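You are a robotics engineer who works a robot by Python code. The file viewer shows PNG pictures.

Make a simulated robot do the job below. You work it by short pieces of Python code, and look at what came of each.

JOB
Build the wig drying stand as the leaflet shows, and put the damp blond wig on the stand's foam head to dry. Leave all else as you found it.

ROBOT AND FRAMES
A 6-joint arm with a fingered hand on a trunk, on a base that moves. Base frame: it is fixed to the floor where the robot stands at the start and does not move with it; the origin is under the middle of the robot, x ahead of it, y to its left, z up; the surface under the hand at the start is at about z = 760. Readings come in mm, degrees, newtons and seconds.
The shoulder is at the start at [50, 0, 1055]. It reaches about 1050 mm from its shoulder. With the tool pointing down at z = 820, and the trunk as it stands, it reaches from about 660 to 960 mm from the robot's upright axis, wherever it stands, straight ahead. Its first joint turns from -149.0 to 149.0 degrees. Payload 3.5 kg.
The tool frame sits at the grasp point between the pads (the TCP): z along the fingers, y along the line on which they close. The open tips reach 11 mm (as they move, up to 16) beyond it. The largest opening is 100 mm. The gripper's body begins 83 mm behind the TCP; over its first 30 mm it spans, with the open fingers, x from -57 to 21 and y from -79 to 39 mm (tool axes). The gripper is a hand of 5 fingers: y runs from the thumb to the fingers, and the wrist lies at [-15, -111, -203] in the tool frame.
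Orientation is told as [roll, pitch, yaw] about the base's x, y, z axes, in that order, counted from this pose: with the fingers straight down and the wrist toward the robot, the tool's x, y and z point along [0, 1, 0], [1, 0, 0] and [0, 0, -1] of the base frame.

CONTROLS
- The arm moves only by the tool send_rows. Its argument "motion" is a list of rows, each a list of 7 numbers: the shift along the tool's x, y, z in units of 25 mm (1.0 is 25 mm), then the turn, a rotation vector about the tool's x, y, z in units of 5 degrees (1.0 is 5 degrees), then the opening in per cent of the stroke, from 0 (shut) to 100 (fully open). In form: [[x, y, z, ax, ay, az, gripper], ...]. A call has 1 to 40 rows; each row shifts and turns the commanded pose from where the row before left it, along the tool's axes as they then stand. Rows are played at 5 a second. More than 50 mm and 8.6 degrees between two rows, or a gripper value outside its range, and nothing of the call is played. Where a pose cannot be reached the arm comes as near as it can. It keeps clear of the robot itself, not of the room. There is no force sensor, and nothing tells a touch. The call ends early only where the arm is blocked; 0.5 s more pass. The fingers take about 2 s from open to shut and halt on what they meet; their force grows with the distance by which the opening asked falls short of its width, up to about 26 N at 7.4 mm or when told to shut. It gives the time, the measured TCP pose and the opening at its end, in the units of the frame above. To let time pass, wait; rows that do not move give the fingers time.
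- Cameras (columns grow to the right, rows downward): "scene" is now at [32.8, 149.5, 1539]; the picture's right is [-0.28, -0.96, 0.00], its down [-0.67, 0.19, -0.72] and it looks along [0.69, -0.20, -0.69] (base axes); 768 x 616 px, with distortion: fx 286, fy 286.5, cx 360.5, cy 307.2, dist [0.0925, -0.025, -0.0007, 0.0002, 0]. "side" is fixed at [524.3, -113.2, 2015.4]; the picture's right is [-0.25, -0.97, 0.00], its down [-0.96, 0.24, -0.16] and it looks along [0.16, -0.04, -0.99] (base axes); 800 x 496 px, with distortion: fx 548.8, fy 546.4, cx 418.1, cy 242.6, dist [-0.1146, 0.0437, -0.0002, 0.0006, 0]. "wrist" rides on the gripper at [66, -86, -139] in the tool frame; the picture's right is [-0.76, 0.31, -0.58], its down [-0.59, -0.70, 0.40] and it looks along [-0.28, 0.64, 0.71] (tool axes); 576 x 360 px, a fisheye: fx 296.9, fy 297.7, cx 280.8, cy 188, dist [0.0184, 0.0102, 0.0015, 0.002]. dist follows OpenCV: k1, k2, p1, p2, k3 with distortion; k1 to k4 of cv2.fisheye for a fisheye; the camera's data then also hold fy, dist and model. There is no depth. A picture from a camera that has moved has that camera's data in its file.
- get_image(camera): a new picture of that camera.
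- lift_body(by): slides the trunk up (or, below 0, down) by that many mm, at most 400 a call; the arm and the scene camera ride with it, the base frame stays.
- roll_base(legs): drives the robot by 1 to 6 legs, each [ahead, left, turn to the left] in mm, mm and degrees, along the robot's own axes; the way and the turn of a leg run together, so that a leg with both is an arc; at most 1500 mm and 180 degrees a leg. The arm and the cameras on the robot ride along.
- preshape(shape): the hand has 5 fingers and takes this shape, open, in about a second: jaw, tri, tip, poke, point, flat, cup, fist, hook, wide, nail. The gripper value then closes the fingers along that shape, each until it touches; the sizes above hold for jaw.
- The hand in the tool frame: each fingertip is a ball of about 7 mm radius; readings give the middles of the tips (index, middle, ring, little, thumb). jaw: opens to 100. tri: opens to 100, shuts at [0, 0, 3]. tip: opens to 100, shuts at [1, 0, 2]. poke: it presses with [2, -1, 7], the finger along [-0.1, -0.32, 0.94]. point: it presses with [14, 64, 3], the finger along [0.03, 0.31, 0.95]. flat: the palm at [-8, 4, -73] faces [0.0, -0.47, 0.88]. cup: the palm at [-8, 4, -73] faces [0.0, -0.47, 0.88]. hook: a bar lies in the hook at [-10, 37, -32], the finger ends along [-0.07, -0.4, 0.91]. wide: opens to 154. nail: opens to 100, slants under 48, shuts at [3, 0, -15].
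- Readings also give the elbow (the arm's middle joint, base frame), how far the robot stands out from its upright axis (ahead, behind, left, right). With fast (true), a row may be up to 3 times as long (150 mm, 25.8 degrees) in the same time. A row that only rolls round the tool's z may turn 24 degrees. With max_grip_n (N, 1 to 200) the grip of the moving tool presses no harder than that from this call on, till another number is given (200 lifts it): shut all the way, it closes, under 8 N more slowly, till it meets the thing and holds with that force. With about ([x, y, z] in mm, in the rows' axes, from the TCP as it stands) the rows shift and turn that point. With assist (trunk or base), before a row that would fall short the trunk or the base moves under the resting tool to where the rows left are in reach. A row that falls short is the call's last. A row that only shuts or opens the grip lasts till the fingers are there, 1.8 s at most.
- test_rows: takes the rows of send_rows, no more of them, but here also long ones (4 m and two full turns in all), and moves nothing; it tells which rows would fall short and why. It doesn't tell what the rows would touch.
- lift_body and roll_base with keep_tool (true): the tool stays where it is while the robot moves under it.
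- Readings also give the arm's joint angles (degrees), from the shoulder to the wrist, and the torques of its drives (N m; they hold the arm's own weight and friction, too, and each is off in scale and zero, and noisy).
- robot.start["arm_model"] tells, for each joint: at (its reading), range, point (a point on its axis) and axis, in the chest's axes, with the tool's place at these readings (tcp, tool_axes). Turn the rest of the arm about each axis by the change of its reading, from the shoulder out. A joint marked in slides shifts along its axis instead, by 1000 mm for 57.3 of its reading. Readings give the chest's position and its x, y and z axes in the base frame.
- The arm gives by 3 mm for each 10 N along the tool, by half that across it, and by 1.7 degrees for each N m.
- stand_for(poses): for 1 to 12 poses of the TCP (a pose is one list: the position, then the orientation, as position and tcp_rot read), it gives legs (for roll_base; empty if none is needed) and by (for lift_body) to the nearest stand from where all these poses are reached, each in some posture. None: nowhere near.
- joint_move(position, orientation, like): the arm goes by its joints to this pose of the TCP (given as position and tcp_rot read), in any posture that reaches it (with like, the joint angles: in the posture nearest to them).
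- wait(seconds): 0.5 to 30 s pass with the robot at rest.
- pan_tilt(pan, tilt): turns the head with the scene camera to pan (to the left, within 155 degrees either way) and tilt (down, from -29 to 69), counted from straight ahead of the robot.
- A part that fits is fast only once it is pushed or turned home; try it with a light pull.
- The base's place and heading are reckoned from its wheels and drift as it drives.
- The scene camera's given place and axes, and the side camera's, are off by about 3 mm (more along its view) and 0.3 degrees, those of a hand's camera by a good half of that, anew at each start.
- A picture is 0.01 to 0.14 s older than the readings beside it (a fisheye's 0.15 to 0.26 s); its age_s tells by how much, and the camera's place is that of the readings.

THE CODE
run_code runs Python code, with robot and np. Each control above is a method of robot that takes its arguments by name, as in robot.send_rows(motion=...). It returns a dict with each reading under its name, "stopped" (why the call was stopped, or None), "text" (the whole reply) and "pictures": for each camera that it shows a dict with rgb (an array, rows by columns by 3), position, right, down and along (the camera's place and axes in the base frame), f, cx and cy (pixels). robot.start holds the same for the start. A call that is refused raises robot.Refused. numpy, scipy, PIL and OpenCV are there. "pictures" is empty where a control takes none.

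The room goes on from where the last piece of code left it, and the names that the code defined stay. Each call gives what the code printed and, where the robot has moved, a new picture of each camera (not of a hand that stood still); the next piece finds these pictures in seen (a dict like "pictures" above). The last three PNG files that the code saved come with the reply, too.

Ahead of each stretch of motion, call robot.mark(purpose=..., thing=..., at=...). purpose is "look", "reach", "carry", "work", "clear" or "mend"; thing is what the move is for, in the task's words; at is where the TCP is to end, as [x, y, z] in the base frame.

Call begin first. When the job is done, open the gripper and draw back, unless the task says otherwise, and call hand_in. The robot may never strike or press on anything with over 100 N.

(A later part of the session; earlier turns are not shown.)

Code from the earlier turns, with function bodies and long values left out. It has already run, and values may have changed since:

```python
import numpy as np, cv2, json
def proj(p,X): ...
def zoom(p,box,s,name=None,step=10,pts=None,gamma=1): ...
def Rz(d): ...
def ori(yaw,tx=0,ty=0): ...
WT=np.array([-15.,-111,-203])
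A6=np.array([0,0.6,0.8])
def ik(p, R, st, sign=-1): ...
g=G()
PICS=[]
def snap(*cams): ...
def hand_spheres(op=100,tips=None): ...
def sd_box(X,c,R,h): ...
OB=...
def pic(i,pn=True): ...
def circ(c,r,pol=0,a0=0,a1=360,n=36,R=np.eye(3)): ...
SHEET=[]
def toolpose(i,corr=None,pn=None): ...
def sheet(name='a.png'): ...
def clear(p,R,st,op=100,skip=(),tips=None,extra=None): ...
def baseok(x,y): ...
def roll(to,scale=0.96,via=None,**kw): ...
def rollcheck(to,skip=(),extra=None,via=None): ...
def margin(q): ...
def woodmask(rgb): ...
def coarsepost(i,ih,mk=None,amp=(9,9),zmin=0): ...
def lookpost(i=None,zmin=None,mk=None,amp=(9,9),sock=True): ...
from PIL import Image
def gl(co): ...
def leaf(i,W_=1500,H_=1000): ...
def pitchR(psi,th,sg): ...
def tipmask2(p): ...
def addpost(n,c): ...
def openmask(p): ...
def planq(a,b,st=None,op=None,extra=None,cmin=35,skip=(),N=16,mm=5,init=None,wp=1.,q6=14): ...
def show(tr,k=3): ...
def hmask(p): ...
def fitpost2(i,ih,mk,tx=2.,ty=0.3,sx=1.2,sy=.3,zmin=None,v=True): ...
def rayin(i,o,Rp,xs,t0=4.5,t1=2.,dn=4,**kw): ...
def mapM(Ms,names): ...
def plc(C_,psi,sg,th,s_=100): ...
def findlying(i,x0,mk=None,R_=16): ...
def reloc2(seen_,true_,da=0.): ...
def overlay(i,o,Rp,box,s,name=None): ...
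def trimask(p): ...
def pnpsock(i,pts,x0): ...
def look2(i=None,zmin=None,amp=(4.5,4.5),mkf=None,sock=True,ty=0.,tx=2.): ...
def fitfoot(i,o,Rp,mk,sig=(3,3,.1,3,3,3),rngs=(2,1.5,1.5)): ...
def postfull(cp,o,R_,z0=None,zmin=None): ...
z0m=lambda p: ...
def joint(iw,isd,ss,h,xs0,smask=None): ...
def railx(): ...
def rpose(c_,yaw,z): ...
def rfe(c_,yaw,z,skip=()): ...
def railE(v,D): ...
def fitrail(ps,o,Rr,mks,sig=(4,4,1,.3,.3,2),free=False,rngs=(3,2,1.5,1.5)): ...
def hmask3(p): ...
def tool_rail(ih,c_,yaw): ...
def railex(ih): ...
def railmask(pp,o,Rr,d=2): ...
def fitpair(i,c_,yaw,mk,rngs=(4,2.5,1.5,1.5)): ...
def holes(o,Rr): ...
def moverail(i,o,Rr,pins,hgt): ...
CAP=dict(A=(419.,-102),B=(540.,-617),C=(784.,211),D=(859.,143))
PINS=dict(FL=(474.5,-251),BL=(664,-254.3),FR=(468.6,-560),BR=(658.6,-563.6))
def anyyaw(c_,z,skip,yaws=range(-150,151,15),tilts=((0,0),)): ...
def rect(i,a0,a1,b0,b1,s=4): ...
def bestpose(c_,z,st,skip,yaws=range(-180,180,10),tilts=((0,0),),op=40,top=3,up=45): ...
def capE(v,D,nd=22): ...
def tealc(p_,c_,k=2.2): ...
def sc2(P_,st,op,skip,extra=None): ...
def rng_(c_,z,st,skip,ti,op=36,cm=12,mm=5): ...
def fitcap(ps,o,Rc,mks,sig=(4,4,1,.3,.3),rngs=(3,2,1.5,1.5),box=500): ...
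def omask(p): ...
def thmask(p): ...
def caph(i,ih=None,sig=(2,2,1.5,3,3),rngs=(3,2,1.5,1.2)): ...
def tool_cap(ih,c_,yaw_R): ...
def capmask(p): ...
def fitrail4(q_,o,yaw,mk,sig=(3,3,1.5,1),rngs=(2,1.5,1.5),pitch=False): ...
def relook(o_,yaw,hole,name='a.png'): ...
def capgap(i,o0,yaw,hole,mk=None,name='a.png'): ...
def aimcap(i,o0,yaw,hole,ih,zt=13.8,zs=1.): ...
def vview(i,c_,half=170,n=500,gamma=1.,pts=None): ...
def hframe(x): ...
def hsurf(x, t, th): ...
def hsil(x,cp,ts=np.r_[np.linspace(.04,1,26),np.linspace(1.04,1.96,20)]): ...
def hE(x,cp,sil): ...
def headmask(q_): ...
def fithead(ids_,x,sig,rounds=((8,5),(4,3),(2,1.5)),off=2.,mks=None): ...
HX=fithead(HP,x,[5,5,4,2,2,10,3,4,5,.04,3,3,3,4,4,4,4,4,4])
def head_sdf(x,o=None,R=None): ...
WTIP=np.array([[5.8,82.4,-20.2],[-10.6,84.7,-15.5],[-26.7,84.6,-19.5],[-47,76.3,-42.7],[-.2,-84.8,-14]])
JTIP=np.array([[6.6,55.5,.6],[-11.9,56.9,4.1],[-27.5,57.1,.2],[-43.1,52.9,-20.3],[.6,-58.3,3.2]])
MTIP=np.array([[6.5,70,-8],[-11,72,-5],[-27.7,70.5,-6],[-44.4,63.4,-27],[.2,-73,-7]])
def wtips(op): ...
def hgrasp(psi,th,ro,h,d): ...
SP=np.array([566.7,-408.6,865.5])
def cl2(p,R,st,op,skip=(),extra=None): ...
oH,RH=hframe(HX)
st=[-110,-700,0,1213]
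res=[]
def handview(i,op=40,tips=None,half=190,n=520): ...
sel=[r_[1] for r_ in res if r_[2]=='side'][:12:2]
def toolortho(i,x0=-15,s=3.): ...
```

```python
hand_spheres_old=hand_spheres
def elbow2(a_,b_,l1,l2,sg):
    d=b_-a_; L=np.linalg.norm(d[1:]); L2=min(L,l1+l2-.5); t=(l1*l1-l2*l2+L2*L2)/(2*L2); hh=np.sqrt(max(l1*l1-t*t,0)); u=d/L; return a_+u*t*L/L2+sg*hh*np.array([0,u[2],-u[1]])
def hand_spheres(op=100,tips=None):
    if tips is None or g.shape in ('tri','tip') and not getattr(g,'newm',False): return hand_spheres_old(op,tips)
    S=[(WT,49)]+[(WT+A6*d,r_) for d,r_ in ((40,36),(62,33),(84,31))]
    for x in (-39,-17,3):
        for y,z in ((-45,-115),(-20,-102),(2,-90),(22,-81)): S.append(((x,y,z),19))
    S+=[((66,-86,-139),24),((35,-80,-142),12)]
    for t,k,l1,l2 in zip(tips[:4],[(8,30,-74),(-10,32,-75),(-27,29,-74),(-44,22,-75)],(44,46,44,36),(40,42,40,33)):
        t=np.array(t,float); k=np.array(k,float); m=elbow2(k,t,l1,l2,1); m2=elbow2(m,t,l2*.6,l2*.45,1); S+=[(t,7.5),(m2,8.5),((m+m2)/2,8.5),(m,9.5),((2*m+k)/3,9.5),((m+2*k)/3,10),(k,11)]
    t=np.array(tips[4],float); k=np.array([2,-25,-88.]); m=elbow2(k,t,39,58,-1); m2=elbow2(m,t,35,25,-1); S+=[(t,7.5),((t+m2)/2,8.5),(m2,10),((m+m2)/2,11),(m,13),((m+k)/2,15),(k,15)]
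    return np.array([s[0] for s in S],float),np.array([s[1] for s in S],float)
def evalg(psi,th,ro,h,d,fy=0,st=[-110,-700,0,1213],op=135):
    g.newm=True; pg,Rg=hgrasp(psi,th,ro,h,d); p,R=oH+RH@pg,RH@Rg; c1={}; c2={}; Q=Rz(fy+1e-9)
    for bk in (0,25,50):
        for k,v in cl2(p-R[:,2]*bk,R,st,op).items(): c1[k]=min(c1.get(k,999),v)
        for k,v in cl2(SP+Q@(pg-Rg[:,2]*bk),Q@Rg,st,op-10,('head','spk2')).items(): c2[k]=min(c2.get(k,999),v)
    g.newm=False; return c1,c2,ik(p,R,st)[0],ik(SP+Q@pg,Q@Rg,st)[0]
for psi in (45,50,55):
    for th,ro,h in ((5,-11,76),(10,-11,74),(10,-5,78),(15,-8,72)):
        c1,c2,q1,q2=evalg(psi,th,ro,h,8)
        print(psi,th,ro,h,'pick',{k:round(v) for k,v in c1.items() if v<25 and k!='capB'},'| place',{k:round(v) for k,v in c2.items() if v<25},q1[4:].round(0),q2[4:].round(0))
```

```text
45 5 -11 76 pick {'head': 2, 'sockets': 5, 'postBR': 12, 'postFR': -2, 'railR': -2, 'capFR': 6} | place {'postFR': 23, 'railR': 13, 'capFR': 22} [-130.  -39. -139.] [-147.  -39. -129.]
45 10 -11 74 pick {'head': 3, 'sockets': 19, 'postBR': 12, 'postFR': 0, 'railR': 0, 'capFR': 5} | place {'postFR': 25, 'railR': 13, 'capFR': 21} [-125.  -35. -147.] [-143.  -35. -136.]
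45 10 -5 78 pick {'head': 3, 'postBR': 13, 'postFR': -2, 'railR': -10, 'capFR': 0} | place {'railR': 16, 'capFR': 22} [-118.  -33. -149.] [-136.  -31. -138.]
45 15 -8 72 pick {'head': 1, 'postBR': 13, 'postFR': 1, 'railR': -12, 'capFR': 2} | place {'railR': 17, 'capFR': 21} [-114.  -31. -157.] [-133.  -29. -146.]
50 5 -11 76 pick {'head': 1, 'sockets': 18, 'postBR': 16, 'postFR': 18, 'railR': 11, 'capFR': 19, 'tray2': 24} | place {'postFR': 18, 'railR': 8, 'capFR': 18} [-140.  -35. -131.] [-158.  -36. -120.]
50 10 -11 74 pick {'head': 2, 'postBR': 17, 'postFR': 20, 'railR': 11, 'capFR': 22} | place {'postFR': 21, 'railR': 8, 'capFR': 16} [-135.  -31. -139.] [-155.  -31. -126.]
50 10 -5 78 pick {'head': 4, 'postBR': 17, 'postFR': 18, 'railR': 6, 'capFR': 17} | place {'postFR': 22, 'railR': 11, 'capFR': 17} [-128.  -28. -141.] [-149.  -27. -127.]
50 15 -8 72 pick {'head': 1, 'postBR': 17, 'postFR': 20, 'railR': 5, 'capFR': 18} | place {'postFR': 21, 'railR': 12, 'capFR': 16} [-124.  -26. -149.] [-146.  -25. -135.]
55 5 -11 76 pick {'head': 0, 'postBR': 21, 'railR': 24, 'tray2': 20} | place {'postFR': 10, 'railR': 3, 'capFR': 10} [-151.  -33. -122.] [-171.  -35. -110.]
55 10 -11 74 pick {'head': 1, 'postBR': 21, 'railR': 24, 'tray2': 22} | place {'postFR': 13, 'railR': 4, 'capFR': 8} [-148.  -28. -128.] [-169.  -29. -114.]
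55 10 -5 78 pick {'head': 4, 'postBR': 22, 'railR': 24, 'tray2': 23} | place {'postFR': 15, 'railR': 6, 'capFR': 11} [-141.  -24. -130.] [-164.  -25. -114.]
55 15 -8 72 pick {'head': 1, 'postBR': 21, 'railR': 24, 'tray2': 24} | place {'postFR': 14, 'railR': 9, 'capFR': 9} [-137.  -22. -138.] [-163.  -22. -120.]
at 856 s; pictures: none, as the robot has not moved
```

```python
for i in range(0,62):
    try:
        q_=PICS[i]; print(i,q_['cam'][:2],q_['stand'],np.round(q_['tcp']).astype(int).tolist(),np.round(q_['rpy']).astype(int).tolist(),round(q_['tips'][4][1]),end=' | ')
    except Exception as e: print(i,'-',end=' | ')
    if i%3==2: print()
```

```text
0 sc 0 [636, 383, 1059] [0, 0, 0] -58 | 1 wr 0 [636, 383, 1059] [0, 0, 0] -58 | 2 si 0 [636, 383, 1059] [0, 0, 0] -58 | 
3 wr 1 [561, -54, 1219] [0, 0, 0] -58 | 4 si 1 [561, -54, 1219] [0, 0, 0] -58 | 5 sc 1 [561, -54, 1219] [0, 0, 0] -58 | 
6 wr 1 [589, -331, 1060] [0, 0, 0] -58 | 7 wr 1 [611, -563, 1000] [0, 0, 0] -58 | 8 si 1 [611, -563, 1000] [0, 0, 0] -58 | 
9 sc 1 [611, -563, 1000] [0, 0, 0] -58 | 10 wr 1 [602, -599, 850] [0, 0, -90] -58 | 11 wr 1 [601, -598, 825] [0, 0, -90] -58 | 
12 si 1 [601, -598, 825] [0, 0, -90] -58 | 13 sc 1 [601, -598, 825] [0, 0, -90] -58 | 14 wr 1 [600, -598, 807] [0, 0, -90] -58 | 
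15 si 1 [600, -598, 807] [0, 0, -90] -58 | 16 wr 1 [600, -600, 798] [0, 0, -90] -3 | 17 wr 1 [598, -604, 898] [0, 0, -90] -4 | 
18 si 1 [598, -604, 898] [0, 0, -90] -4 | 19 sc 1 [598, -604, 898] [0, 0, -90] -4 | 20 wr 1 [612, -609, 924] [0, 0, -90] -4 | 
21 si 1 [612, -609, 924] [0, 0, -90] -4 | 22 wr 1 [617, -624, 945] [0, 0, -90] -4 | 23 si 1 [617, -624, 945] [0, 0, -90] -4 | 
24 wr 1 [564, -599, 861] [0, 0, -90] -4 | 25 si 1 [564, -599, 861] [0, 0, -90] -4 | 26 sc 1 [564, -599, 861] [0, 0, -90] -4 | 
27 wr 1 [547, -582, 845] [0, 0, -90] -4 | 28 si 1 [547, -582, 845] [0, 0, -90] -4 | 29 wr 1 [530, -570, 838] [0, 0, -90] -4 | 
30 si 1 [530, -570, 838] [0, 0, -90] -4 | 31 wr 1 [520, -566, 832] [0, 0, -90] -4 | 32 si 1 [520, -566, 832] [0, 0, -90] -4 | 
33 wr 1 [509, -560, 831] [0, 0, -90] -4 | 34 si 1 [509, -560, 831] [0, 0, -90] -4 | 35 wr 1 [502, -558, 832] [0, 0, -90] -4 | 
36 si 1 [502, -558, 832] [0, 0, -90] -4 | 37 wr 1 [494, -553, 833] [0, 0, -90] -4 | 38 si 1 [494, -553, 833] [0, 0, -90] -4 | 
39 wr 1 [494, -553, 833] [0, 0, -90] -4 | 40 si 1 [494, -553, 833] [0, 0, -90] -4 | 41 sc 1 [494, -553, 833] [0, 0, -90] -4 | 
42 wr 1 [484, -595, 834] [0, 0, -90] -3 | 43 si 1 [484, -595, 834] [0, 0, -90] -3 | 44 wr 1 [480, -636, 829] [0, 0, -90] -3 | 
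45 si 1 [480, -636, 829] [0, 0, -90] -3 | 46 wr 1 [478, -643, 800] [0, 0, -90] -3 | 47 si 1 [478, -643, 800] [0, 0, -90] -3 | 
48 wr 1 [469, -640, 796] [0, 0, -90] -3 | 49 si 1 [469, -640, 796] [0, 0, -90] -3 | 50 wr 1 [464, -640, 796] [0, 0, -90] -3 | 
51 si 1 [464, -640, 796] [0, 0, -90] -3 | 52 wr 1 [457, -640, 797] [0, 0, -90] -3 | 53 si 1 [457, -640, 797] [0, 0, -90] -3 | 
54 wr 1 [450, -640, 795] [0, 0, -90] -3 | 55 si 1 [450, -640, 795] [0, 0, -90] -3 | 56 wr 1 [445, -639, 796] [0, 0, -90] -3 | 
57 si 1 [445, -639, 796] [0, 0, -90] -3 | 58 wr 1 [441, -640, 797] [0, 0, -90] -3 | 59 si 1 [441, -640, 797] [0, 0, -90] -3 | 
60 wr 1 [441, -640, 797] [0, 0, -90] -3 | 61 si 1 [441, -640, 797] [0, 0, -90] -3 |
at 856 s; pictures: none, as the robot has not moved
```

```python
for i in range(62,104):
    q_=PICS[i]; print(i,q_['cam'][:2],q_['stand'],np.round(q_['tcp']).astype(int).tolist(),np.round(q_['rpy']).astype(int).tolist(),round(q_['tips'][4][1]),end=' | ')
    if i%3==1: print()
Image.fromarray(np.vstack([np.hstack([pic(k)['rgb'] for k in kk]) for kk in ((6,7,10),(11,16,17),(20,22,24))])).save('a.png')
SHEET.clear()
for i in (4,5,9,18,19,23): SHEET.append(vview(i,np.array([600,-590,830.]),220,520,.9))
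sheet('b.png')
```

```text
62 sc 1 [441, -640, 797] [0, 0, -90] -3 | 63 wr 1 [435, -644, 811] [0, 0, -99] -3 | 64 si 1 [435, -644, 811] [0, 0, -99] -3 | 
65 wr 1 [423, -647, 820] [0, 0, -111] -5 | 66 si 1 [423, -647, 820] [0, 0, -111] -5 | 67 wr 1 [409, -653, 829] [0, 0, -124] -5 | 
68 si 1 [409, -653, 829] [0, 0, -124] -5 | 69 wr 1 [516, -679, 975] [0, 0, -140] -6 | 70 si 1 [516, -679, 975] [0, 0, -140] -6 | 
71 sc 1 [516, -679, 975] [0, 0, -140] -6 | 72 wr 1 [884, -554, 951] [0, -22, -30] -3 | 73 si 1 [884, -554, 951] [0, -22, -30] -3 | 
74 sc 1 [884, -554, 951] [0, -22, -30] -3 | 75 wr 1 [877, -581, 830] [-4, -24, -42] -3 | 76 si 1 [877, -581, 830] [-4, -24, -42] -3 | 
77 wr 1 [832, -474, 960] [0, -12, -20] -43 | 78 si 1 [832, -474, 960] [0, -12, -20] -43 | 79 sc 1 [832, -474, 960] [0, -12, -20] -43 | 
80 wr 1 [831, -351, 899] [0, 0, 0] -41 | 81 si 1 [831, -351, 899] [0, 0, 0] -41 | 82 sc 1 [831, -351, 899] [0, 0, 0] -41 | 
83 wr 1 [845, -336, 830] [0, 0, 0] -37 | 84 wr 1 [841, -333, 781] [0, 0, -1] -31 | 85 wr 1 [841, -333, 781] [0, 0, -1] -30 | 
86 wr 1 [838, -333, 783] [0, 0, -1] -22 | 87 wr 1 [562, -416, 845] [0, 0, -1] -19 | 88 si 1 [562, -416, 845] [0, 0, -1] -19 | 
89 wr 1 [561, -415, 814] [0, 0, -1] -19 | 90 wr 1 [562, -417, 799] [0, 0, -1] -20 | 91 wr 1 [561, -416, 800] [0, 0, -1] -21 | 
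92 wr 1 [560, -416, 806] [0, 0, -1] -19 | 93 wr 1 [561, -416, 797] [0, 0, -1] -19 | 94 wr 1 [561, -416, 804] [0, 0, -1] -19 | 
95 wr 1 [577, -428, 899] [0, 0, -1] -31 | 96 si 1 [577, -428, 899] [0, 0, -1] -31 | 97 sc 1 [577, -428, 899] [0, 0, -1] -31 | 
98 wr 2 [812, -420, 900] [0, 0, -1] -31 | 99 si 2 [812, -420, 900] [0, 0, -1] -31 | 100 wr 2 [806, -133, 859] [0, 0, 139] -26 | 
101 si 2 [806, -133, 859] [0, 0, 139] -26 | 102 sc 2 [806, -133, 859] [0, 0, 139] -26 | 103 wr 2 [808, -135, 797] [0, 0, 139] -21 |
at 856 s; pictures: a.png, b.png
```

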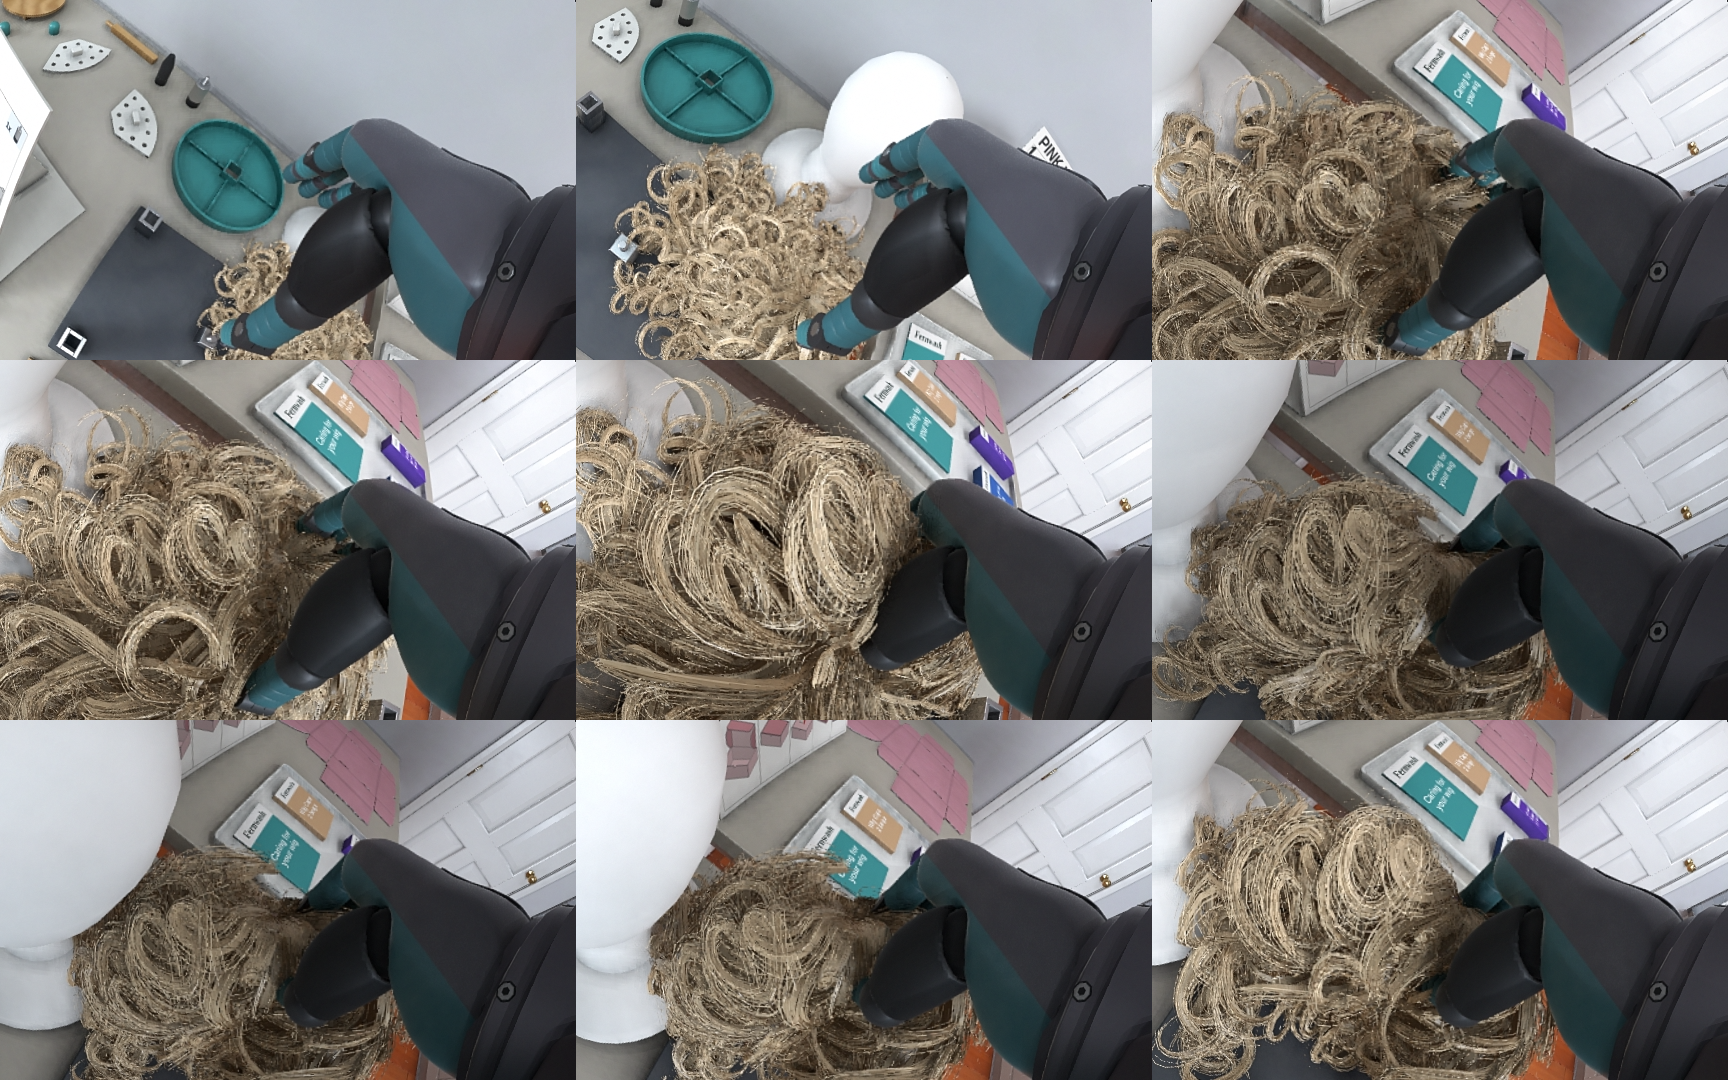

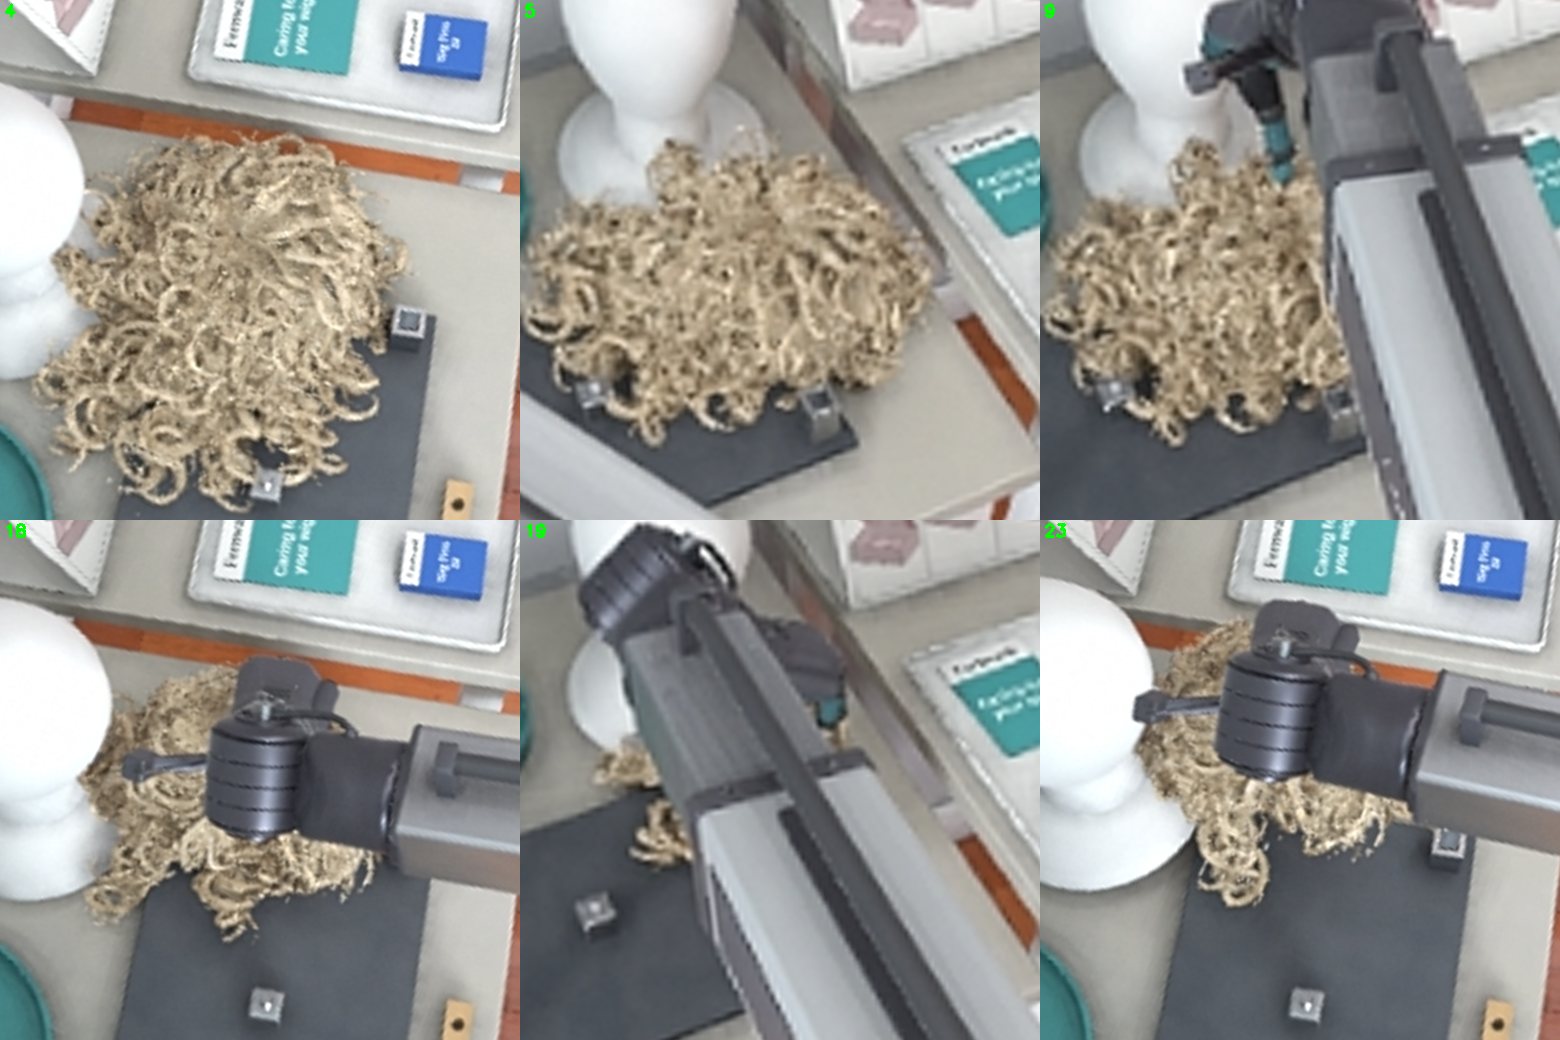

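```python
Image.fromarray(np.vstack([np.hstack([pic(k)['rgb'] for k in kk]) for kk in ((63,69,72),(75,77,80))])).save('a.png')
SHEET.clear()
for i,c_ in ((70,(516,-679,880)),(71,(516,-679,880)),(73,(884,-554,870)),(74,(884,-554,870)),(78,(885,-560,800)),(82,(885,-560,800))): SHEET.append(vview(i,np.array(c_,float),220,520,.9))
sheet('b.png')
```

```text
at 856 s; pictures: a.png, b.png
```

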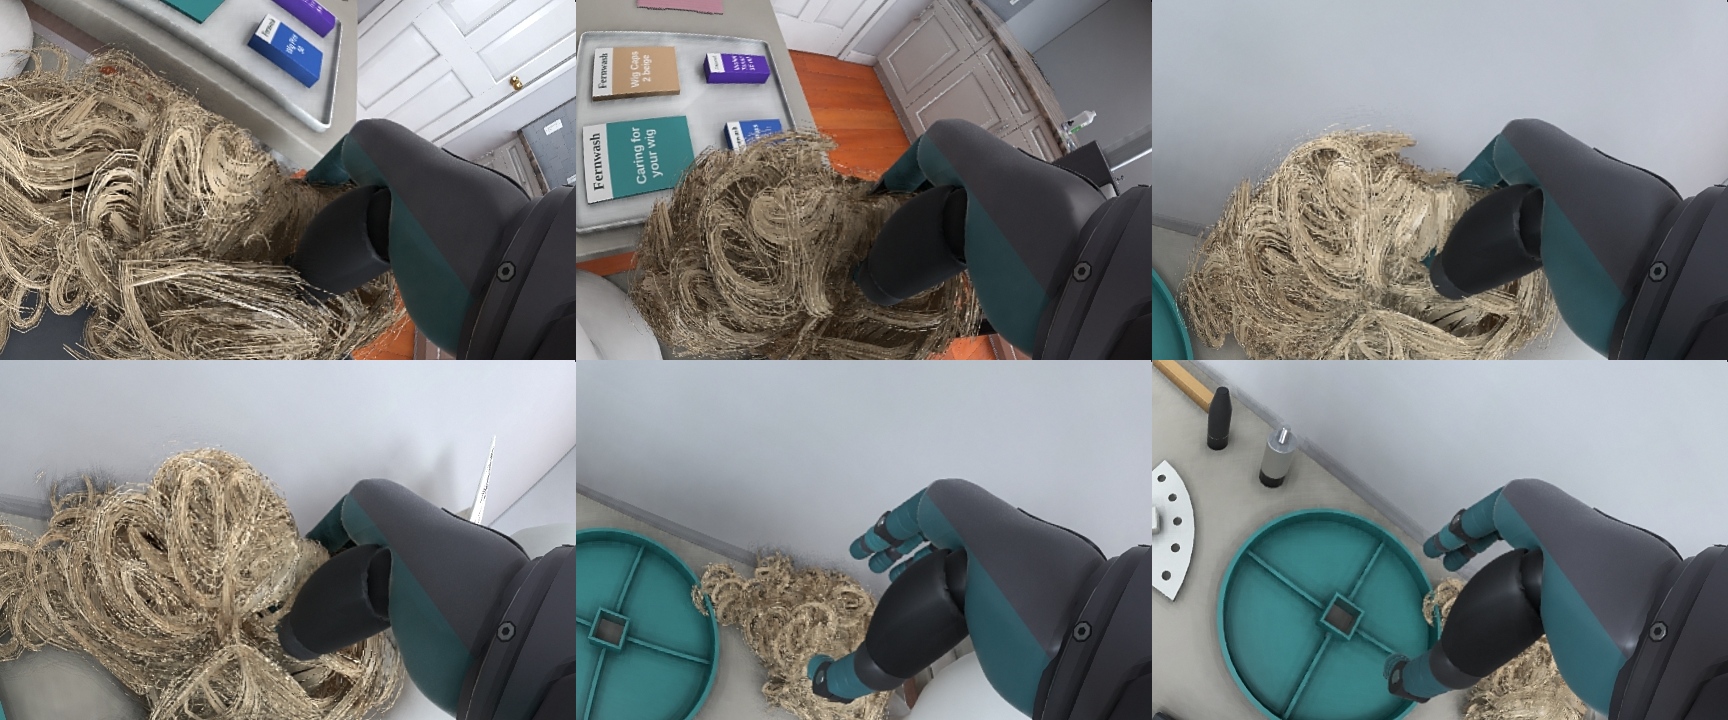

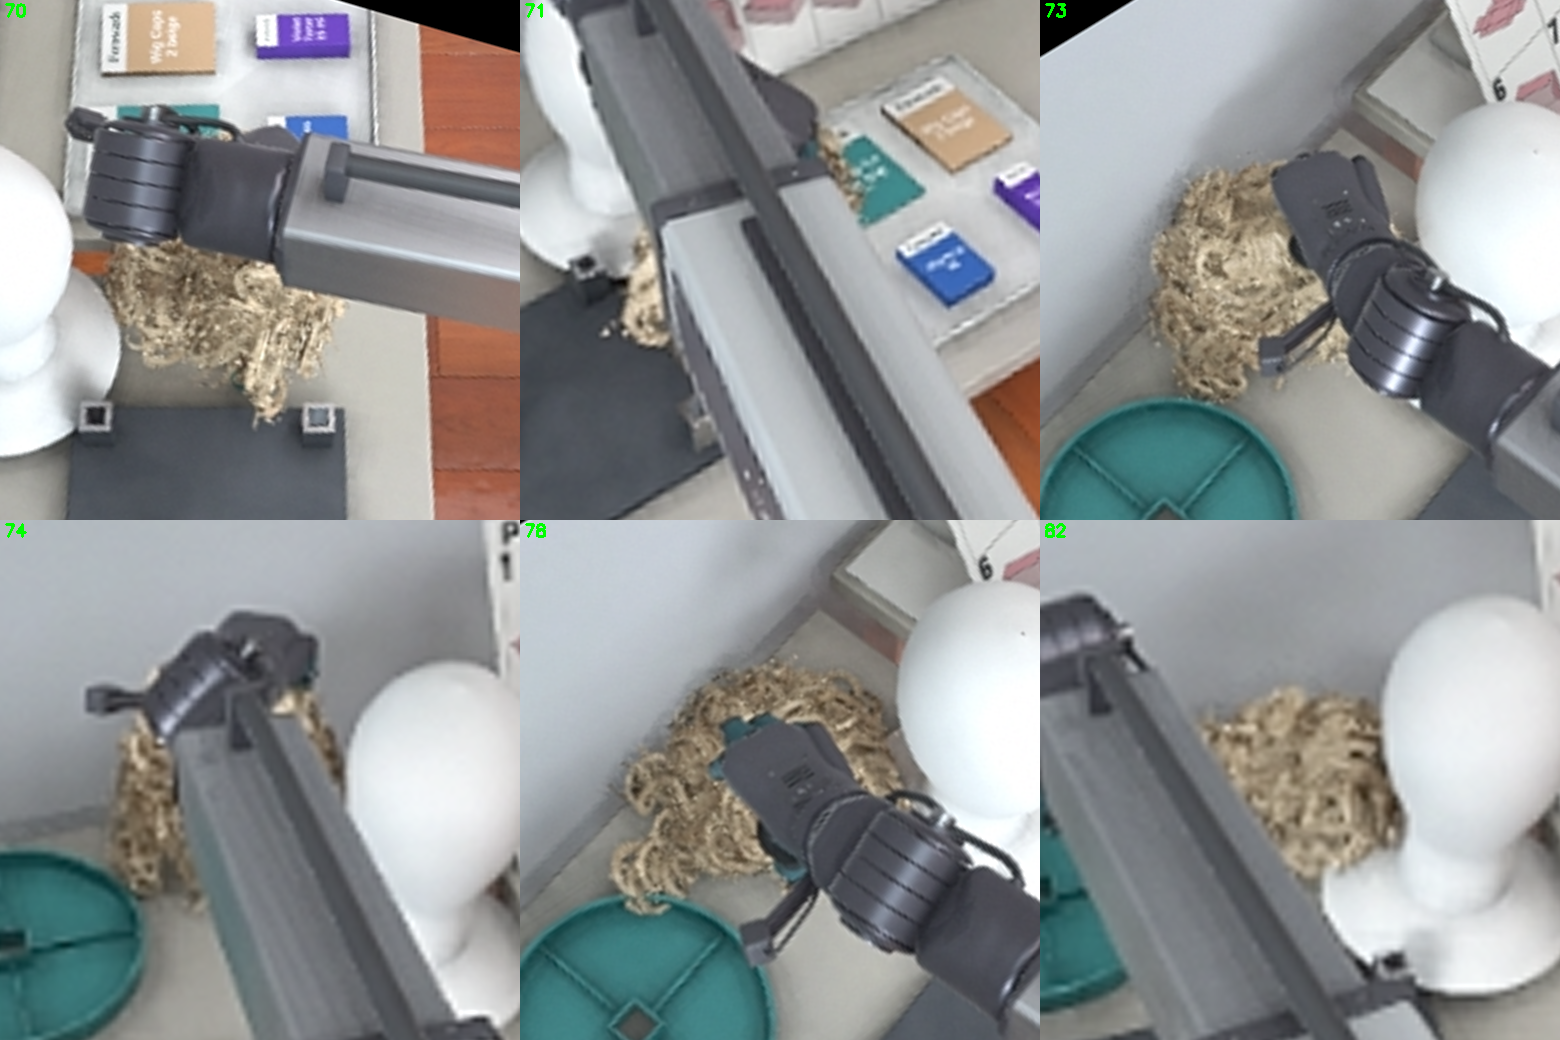

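```python
GP=(53,8,-10,75,8); FY=-5
pg,Rg=hgrasp(*GP); Q=Rz(FY)
HPoses=[(oH+RH@pg,RH@Rg),(oH+RH@pg-RH@Rg@[0,0,90],RH@Rg),(np.array([720,-702,830.])+Rz(-28)@pg,Rz(-28)@Rg),(np.array([700,-690,965.])+Rz(-22)@pg,Rz(-22)@Rg),(SP+[0,0,100]+Q@pg,Q@Rg),(SP+Q@pg,Q@Rg),(SP+Q@(pg-Rg@[0,50,70]*1.0),Q@Rg)]
for X,Y in ((-110,-790),(-60,-790),(-20,-750),(-20,-800),(-20,-850),(10,-800),(10,-850),(30,-880)):
    s_=[X,Y,0,1213]; print((X,Y),'base',round(baseok(X,Y)),'head',[int(margin(ik(p,R,s_)[0])) for p,R in HPoses],'q5',[int(ik(p,R,s_)[0][4]) for p,R in HPoses],'q6',[int(ik(p,R,s_)[0][5]) for p,R in HPoses])
    print('    capB',rng_(CAP['B'],774.7,s_,('table','table2','capB'),(0,0),cm=13,mm=6),'BR',rng_(PINS['BR'],931.5,s_,('postBR','railR'),(0,0),cm=15,mm=6))
    for ti in ((0,0),(-15,0)): print('    wig',ti,[yw for yw in range(-90,120,15) if margin(ik(np.array([885,-580,800.]),ori(yw,*ti),s_)[0])>4],'top',[yw for yw in range(-180,180,15) if min(margin(ik(np.array([567,-408,z]),ori(yw,*ti),s_)[0]) for z in (1150,1370))>4])
```

```text
(-110, -790) base 174 head [21, 18, 22, 25, 18, 23, 12] q5 [-129, -135, -140, -138, -124, -135, -133] q6 [-34, -35, -35, -23, -30, -36, -42]
    capB [30, 40, 50, 60, 70, 80, 90, 100] BR []
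    wig (0, 0) [] top [-45, -30, -15, 0, 15, 30, 45, 60, 75]
    wig (-15, 0) [] top [-45, -30, -15, 0, 15, 30, 45, 60, 75, 90]
(-60, -790) base 124 head [19, 16, 20, 15, 9, 21, 2] q5 [-130, -135, -140, -139, -122, -132, -129] q6 [-37, -38, -37, -24, -34, -40, -46]
    capB [30, 40, 50, 60, 70, 80, 90, 100] BR []
    wig (0, 0) [] top [-30, -15, 0, 15, 30, 45, 60, 75]
    wig (-15, 0) [0, 15] top [-45, -30, -15, 0, 15, 30, 45, 60, 75, 90]
(-20, -750) base 84 head [17, 13, 15, 0, -7, 8, -12] q5 [-136, -143, -148, -150, -126, -136, -132] q6 [-36, -38, -37, -24, -35, -42, -49]
    capB [60, 70, 80, 90, 100] BR []
    wig (0, 0) [-15, 0, 15] top [-30, -15, 0, 15, 30, 45, 60, 75]
    wig (-15, 0) [-30, -15, 0, 15, 30, 45] top [-45, -30, -15, 0, 15, 45, 60, 75]
(-20, -800) base 85 head [17, 13, 18, 3, 2, 17, -2] q5 [-129, -134, -139, -137, -119, -128, -125] q6 [-39, -41, -40, -27, -38, -43, -50]
    capB [60, 70, 80, 90, 100] BR []
    wig (0, 0) [] top [-30, -15, 0, 15, 30, 45, 60, 75, 90]
    wig (-15, 0) [-15, 0, 15, 30, 45] top [-45, -30, -15, 0, 15, 30, 45, 60, 75, 90]
(-20, -850) base 92 head [18, 15, 19, 7, 10, 22, 8] q5 [-122, -126, -131, -128, -114, -123, -119] q6 [-42, -44, -43, -31, -40, -45, -52]
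    capB [50, 60, 70, 80, 90, 100] BR []
    wig (0, 0) [] top [-30, -15, 0, 15, 30, 45, 60, 75, 90]
    wig (-15, 0) [-15, 0, 15, 30] top [-30, -15, 0, 15, 30, 45, 60, 75, 90]
(10, -800) base 55 head [16, 12, 17, -5, -4, 11, -7] q5 [-129, -134, -139, -137, -117, -126, -122] q6 [-41, -43, -42, -28, -40, -46, -54]
    capB [80, 90, 100] BR []
    wig (0, 0) [-30, -15, 0, 15, 30, 45] top [-30, -15, 0, 15, 30, 45, 60, 75, 90]
    wig (-15, 0) [-30, -15, 0, 15, 30, 45] top [-30, -15, 0, 15, 45, 60, 75, 90]
(10, -850) base 62 head [17, 13, 17, -1, 7, 21, 3] q5 [-122, -126, -131, -128, -112, -121, -117] q6 [-44, -46, -44, -32, -43, -48, -55]
    capB [70, 80, 90, 100] BR []
    wig (0, 0) [-15, 0, 15, 30] top [-30, -15, 0, 15, 30, 45, 60, 75, 90]
    wig (-15, 0) [-30, -15, 0, 15, 30, 45] top [-30, -15, 0, 15, 30, 45, 60, 75, 90]
(30, -880) base 50 head [17, 12, 17, -3, 7, 18, 8] q5 [-118, -121, -127, -123, -109, -117, -113] q6 [-47, -49, -47, -36, -47, -50, -58]
    capB [80, 90, 100] BR []
    wig (0, 0) [-15, 0, 15, 30, 45] top [-30, -15, 0, 15, 30, 45, 60, 75, 90]
    wig (-15, 0) [-30, -15, 0, 15, 30, 45, 60] top [-30, -15, 0, 15, 30, 45, 60, 75, 90]
at 856 s; pictures: none, as the robot has not moved
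```

```python
s_=[-70,-820,0,1213]
for ti in ((0,0),(0,10),(0,-10),(-7,0)):
    print(ti,'BR',[(a_[1],float(a_[4]),a_[5],a_[6]) for a_ in bestpose(PINS['BR'],931.5,s_,('postBR','railR'),tilts=[ti],op=36,top=7,up=35)])
    print(ti,'B ',[(a_[1],float(a_[4]),a_[5],a_[6]) for a_ in bestpose(CAP['B'],774.5,s_,('table','table2','capB'),tilts=[ti],op=40,top=7,up=35)])
print([int(margin(ik(p,R,s_)[0])) for p,R in HPoses])
```

```text
(0, 0) BR [(-100, 5.8, 'head', 12), (-90, 10.7, 'head', 9), (-80, 16.1, 'head', 6), (-70, 22.0, 'head', 4), (-50, 34.4, 'head', 3), (-40, 40.8, 'head', 3), (-60, 28.1, 'head', 3)]
(0, 0) B  [(40, 16.7, 'railR', 18), (80, 26.4, 'railR', 18), (90, 25.7, 'railR', 18), (50, 20.5, 'railR', 18), (70, 28.3, 'railR', 18), (60, 25.2, 'railR', 18), (30, 13.9, 'railR', 16)]
(0, 10) BR [(-110, 6.5, 'head', 18), (-100, 11.7, 'head', 14), (-90, 17.4, 'head', 11), (-80, 23.5, 'head', 8), (-70, 30.0, 'head', 6), (-60, 36.6, 'head', 4), (-50, 43.3, 'head', 4)]
(0, 10) B  [(30, 17.6, 'railR', 29), (40, 22.4, 'railR', 27), (50, 27.3, 'railR', 26), (60, 28.1, 'railR', 24), (70, 20.6, 'railR', 22), (80, 15.4, 'railR', 20), (90, 11.7, 'railR', 19)]
(0, -10) BR [(90, 17.8, 'head', 9), (60, 44.7, 'head', 9), (80, 20.5, 'head', 8), (70, 29.2, 'head', 8), (50, 44.7, 'head', 7), (-20, 45.2, 'head', 6), (-90, 3.9, 'head', 5)]
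(0, -10) B  [(80, 26.1, 'railR', 18), (90, 28.3, 'railR', 16), (70, 21.2, 'railR', 15), (60, 17.1, 'railR', 14), (50, 14.1, 'railR', 12), (100, 29.1, 'railR', 12), (40, 12.3, 'railR', 12)]
(-7, 0) BR [(-90, 7.6, 'head', 11), (-80, 13.8, 'head', 9), (-50, 34.7, 'head', 7), (-70, 20.4, 'head', 7), (-40, 42.2, 'head', 7), (-60, 27.4, 'head', 6), (-20, 43.4, 'head', 6)]
(-7, 0) B  [(90, 28.3, 'railR', 26), (80, 27.4, 'railR', 26), (70, 26.4, 'railR', 25), (60, 22.3, 'railR', 25), (50, 16.7, 'railR', 24), (40, 12.1, 'railR', 24), (30, 8.9, 'railR', 23)]
[20, 17, 21, 20, 13, 22, 10]
at 856 s; pictures: none, as the robot has not moved
```

```python
g.newm=True
for s_ in ([-70,-820,0,1213],[-100,-450,0,1213]):
  print(s_)
  for ti in ((0,0),(-6,0),(0,-10),(-6,-10),(-6,-16),(0,10),(-6,10)):
    print(ti,'BR',[(a_[1],int(a_[4]),a_[5][:5],a_[6]) for a_ in bestpose(PINS['BR'],931.5,s_,('postBR','railR'),tilts=[ti],op=34,top=4,up=35)],'B',[(a_[1],int(a_[4]),a_[5][:5],a_[6]) for a_ in bestpose(CAP['B'],774.5,s_,('table','table2','capB'),tilts=[ti],op=40,top=3,up=35)])
```

```text
[-70, -820, 0, 1213]
(0, 0) BR [(-100, 5, 'head', 10), (90, 7, 'head', 4), (-90, 10, 'head', 4), (50, 45, 'head', 2)] B [(30, 13, 'railR', 15), (40, 16, 'railR', 12), (50, 20, 'railR', 10)]
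(-6, 0) BR [(-100, 2, 'head', 10), (-90, 8, 'head', 6), (-80, 14, 'head', 1), (0, 40, 'head', 1)] B [(30, 9, 'railR', 18), (40, 12, 'railR', 17), (50, 17, 'railR', 15)]
(0, -10) BR [(60, 44, 'head', 10), (50, 44, 'head', 9), (90, 17, 'head', 9), (80, 20, 'head', 8)] B [(80, 26, 'railR', 7), (30, 11, 'railR', 6), (20, 12, 'railR', 5)]
(-6, -10) BR [(60, 43, 'head', 8), (50, 41, 'head', 7), (70, 28, 'head', 6), (0, 43, 'head', 5)] B [(90, 27, 'railR', 13), (80, 25, 'railR', 13), (70, 19, 'railR', 11)]
(-6, -16) BR [(50, 38, 'head', 11), (70, 34, 'head', 11), (60, 40, 'head', 10), (80, 30, 'head', 9)] B [(90, 25, 'railR', 13), (80, 19, 'railR', 12), (100, 26, 'railR', 10)]
(0, 10) BR [(-110, 6, 'head', 19), (-100, 11, 'head', 13), (-90, 17, 'head', 8), (-80, 23, 'head', 3)] B [(30, 17, 'railR', 26), (40, 22, 'railR', 22), (50, 27, 'railR', 18)]
(-6, 10) BR [(-100, 8, 'head', 11), (-110, 2, 'head', 16), (-90, 14, 'head', 7), (-80, 21, 'head', 3)] B [(30, 13, 'railR', 30), (40, 18, 'railR', 27), (20, 9, 'railR', 25)]
[-100, -450, 0, 1213]
(0, 0) BR [(-120, 10, 'head', 21), (-130, 5, 'head', 25), (-110, 16, 'head', 16), (-100, 21, 'head', 10)] B [(30, 28, 'railR', 15), (40, 27, 'railR', 12), (50, 24, 'railR', 10)]
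(-6, 0) BR [(-120, 7, 'head', 19), (-110, 14, 'head', 15), (-100, 20, 'head', 10), (-130, 2, 'head', 24)] B [(30, 27, 'railR', 18), (40, 27, 'railR', 17), (50, 28, 'railR', 15)]
(0, -10) BR [(-120, 3, 'head', 11), (60, 17, 'head', 10), (50, 20, 'head', 9), (90, 22, 'head', 9)] B [(80, 30, 'railR', 7), (30, 24, 'railR', 6), (20, 21, 'railR', 5)]
(-6, -10) BR [(60, 20, 'head', 8), (-110, 6, 'head', 8), (50, 23, 'head', 7), (70, 20, 'head', 6)] B [(90, 27, 'railR', 13), (80, 29, 'railR', 13), (70, 29, 'railR', 11)]
(-6, -16) BR [(50, 30, 'head', 11), (70, 30, 'head', 11), (60, 29, 'head', 10), (80, 29, 'head', 9)] B [(90, 29, 'railR', 13), (80, 29, 'railR', 12), (100, 24, 'railR', 10)]
(0, 10) BR [(-130, 11, 'head', 30), (-120, 17, 'head', 25), (-140, 6, 'head', 34), (-110, 23, 'head', 19)] B [(30, 23, 'railR', 26), (40, 16, 'railR', 22), (50, 12, 'railR', 18)]
(-6, 10) BR [(-130, 8, 'head', 30), (-120, 14, 'head', 22), (-110, 21, 'head', 16), (-100, 28, 'head', 11)] B [(30, 23, 'railR', 30), (40, 18, 'railR', 27), (20, 26, 'railR', 25)]
at 856 s; pictures: none, as the robot has not moved
```

```python
S3=(-92,-785); s_=[*S3,0,1213]
print('BR',[(a_[1],int(a_[4]),a_[5][:5],a_[6]) for a_ in bestpose(PINS['BR'],931.5,s_,('postBR','railR'),yaws=range(-130,-90,4),tilts=[(0,10)],op=34,top=4,up=35)],[int(margin(ik(p,R,s_)[0])) for p,R in HPoses])
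print(rollcheck(S3))
q_=pic(402); pts=np.vstack([proj(q_,circ((X,Y,0),345,n=60)[:,:3]) for X,Y in ((-92,-785),(-20,-200))]); ok=np.vstack([(circ((X,Y,0),345,n=60)[:,:3]-q_['position'])@np.array(q_['along'])>200 for X,Y in ((-92,-785),(-20,-200))]).ravel()
zoom(q_,(300,200,768,616),2.5,'a.png',step=0,pts=pts[ok])
```

```text
BR [(-110, 8, 'head', 19), (-114, 6, 'head', 21), (-106, 10, 'head', 17), (-102, 12, 'head', 14)] [20, 17, 22, 23, 16, 22, 8]
roll clear {'postFL': 56, 'postFR': 62, 'railR': 70, 'railL': 64, 'capFR': 47, 'capFL': 41}
41.34494440903391
at 856 s; pictures: a.png
```

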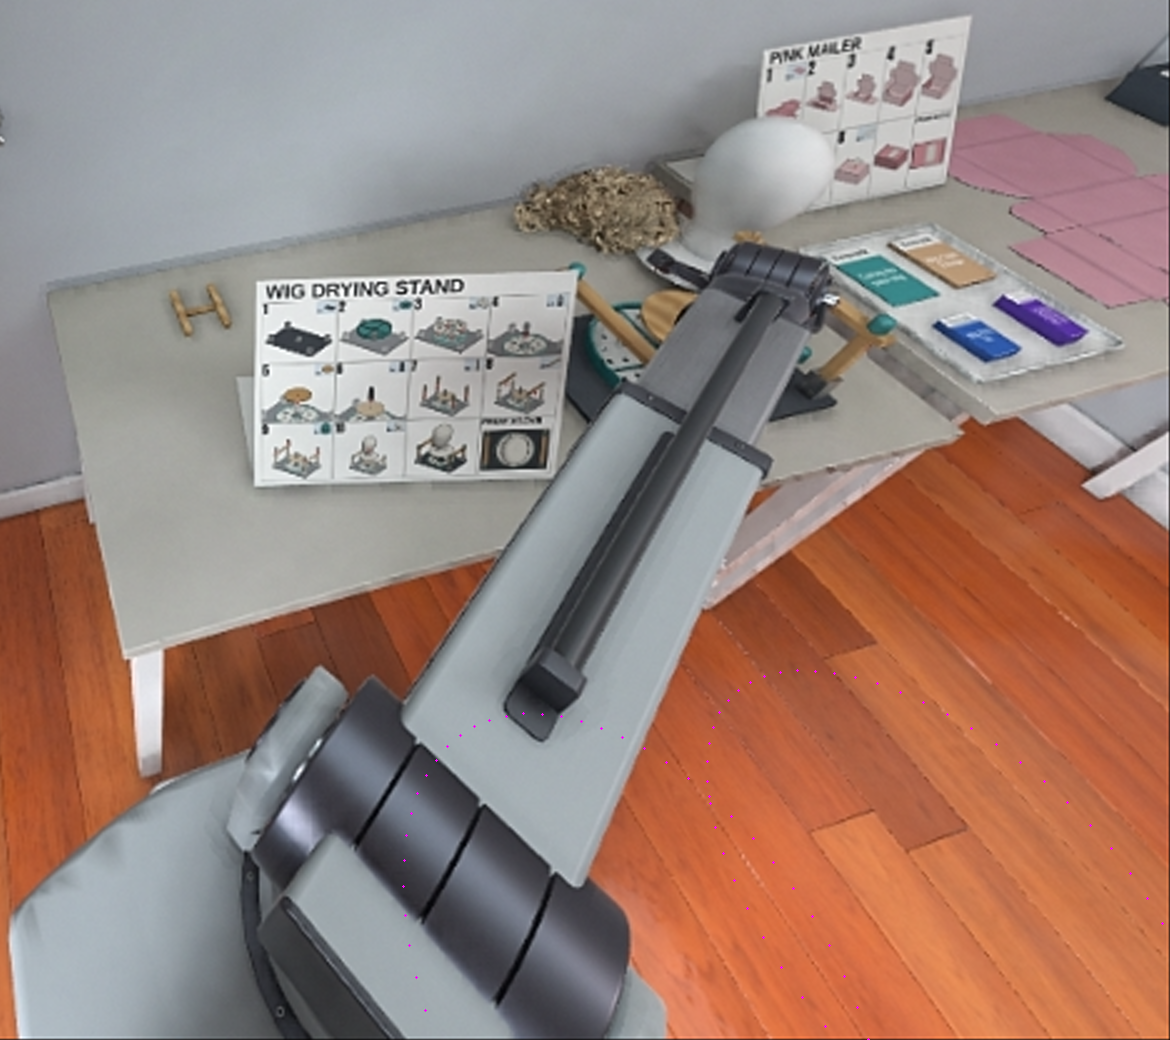

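```python
RBp=ori(32,0,10); hvB=(np.r_[CAP['B'],774.5+42],RBp)
robot.mark(purpose='reach',thing='fourth cap',at=hvB[0].tolist())
roll(S3,scale=0.985)
ids=snap('side','scene'); q_=pic(ids['scene'])
KP=np.array([[566.7,-408.6,940],[468.5,-562,932],[474,-250,932],[664,-254,932],[531,-617,774],[593.4,-156.4,1023],[685.8,247,1030.7]])
zoom(q_,(60,120,440,400),4,'a.png',step=20,pts=proj(q_,KP))
```

```text
stand 17 [ -83.  -782.7    0.9 1213. ] None
t 862.5 at [  333.2 -1459.8   997.5] err [0. 0. 0.] rerr [0. 0. 0.] w 42.6 F [-0.1  1.1  1.4] t6 -0.03
pics {'side': 403, 'scene': 404}
at 863 s; pictures: scene, wrist, side, a.png
```

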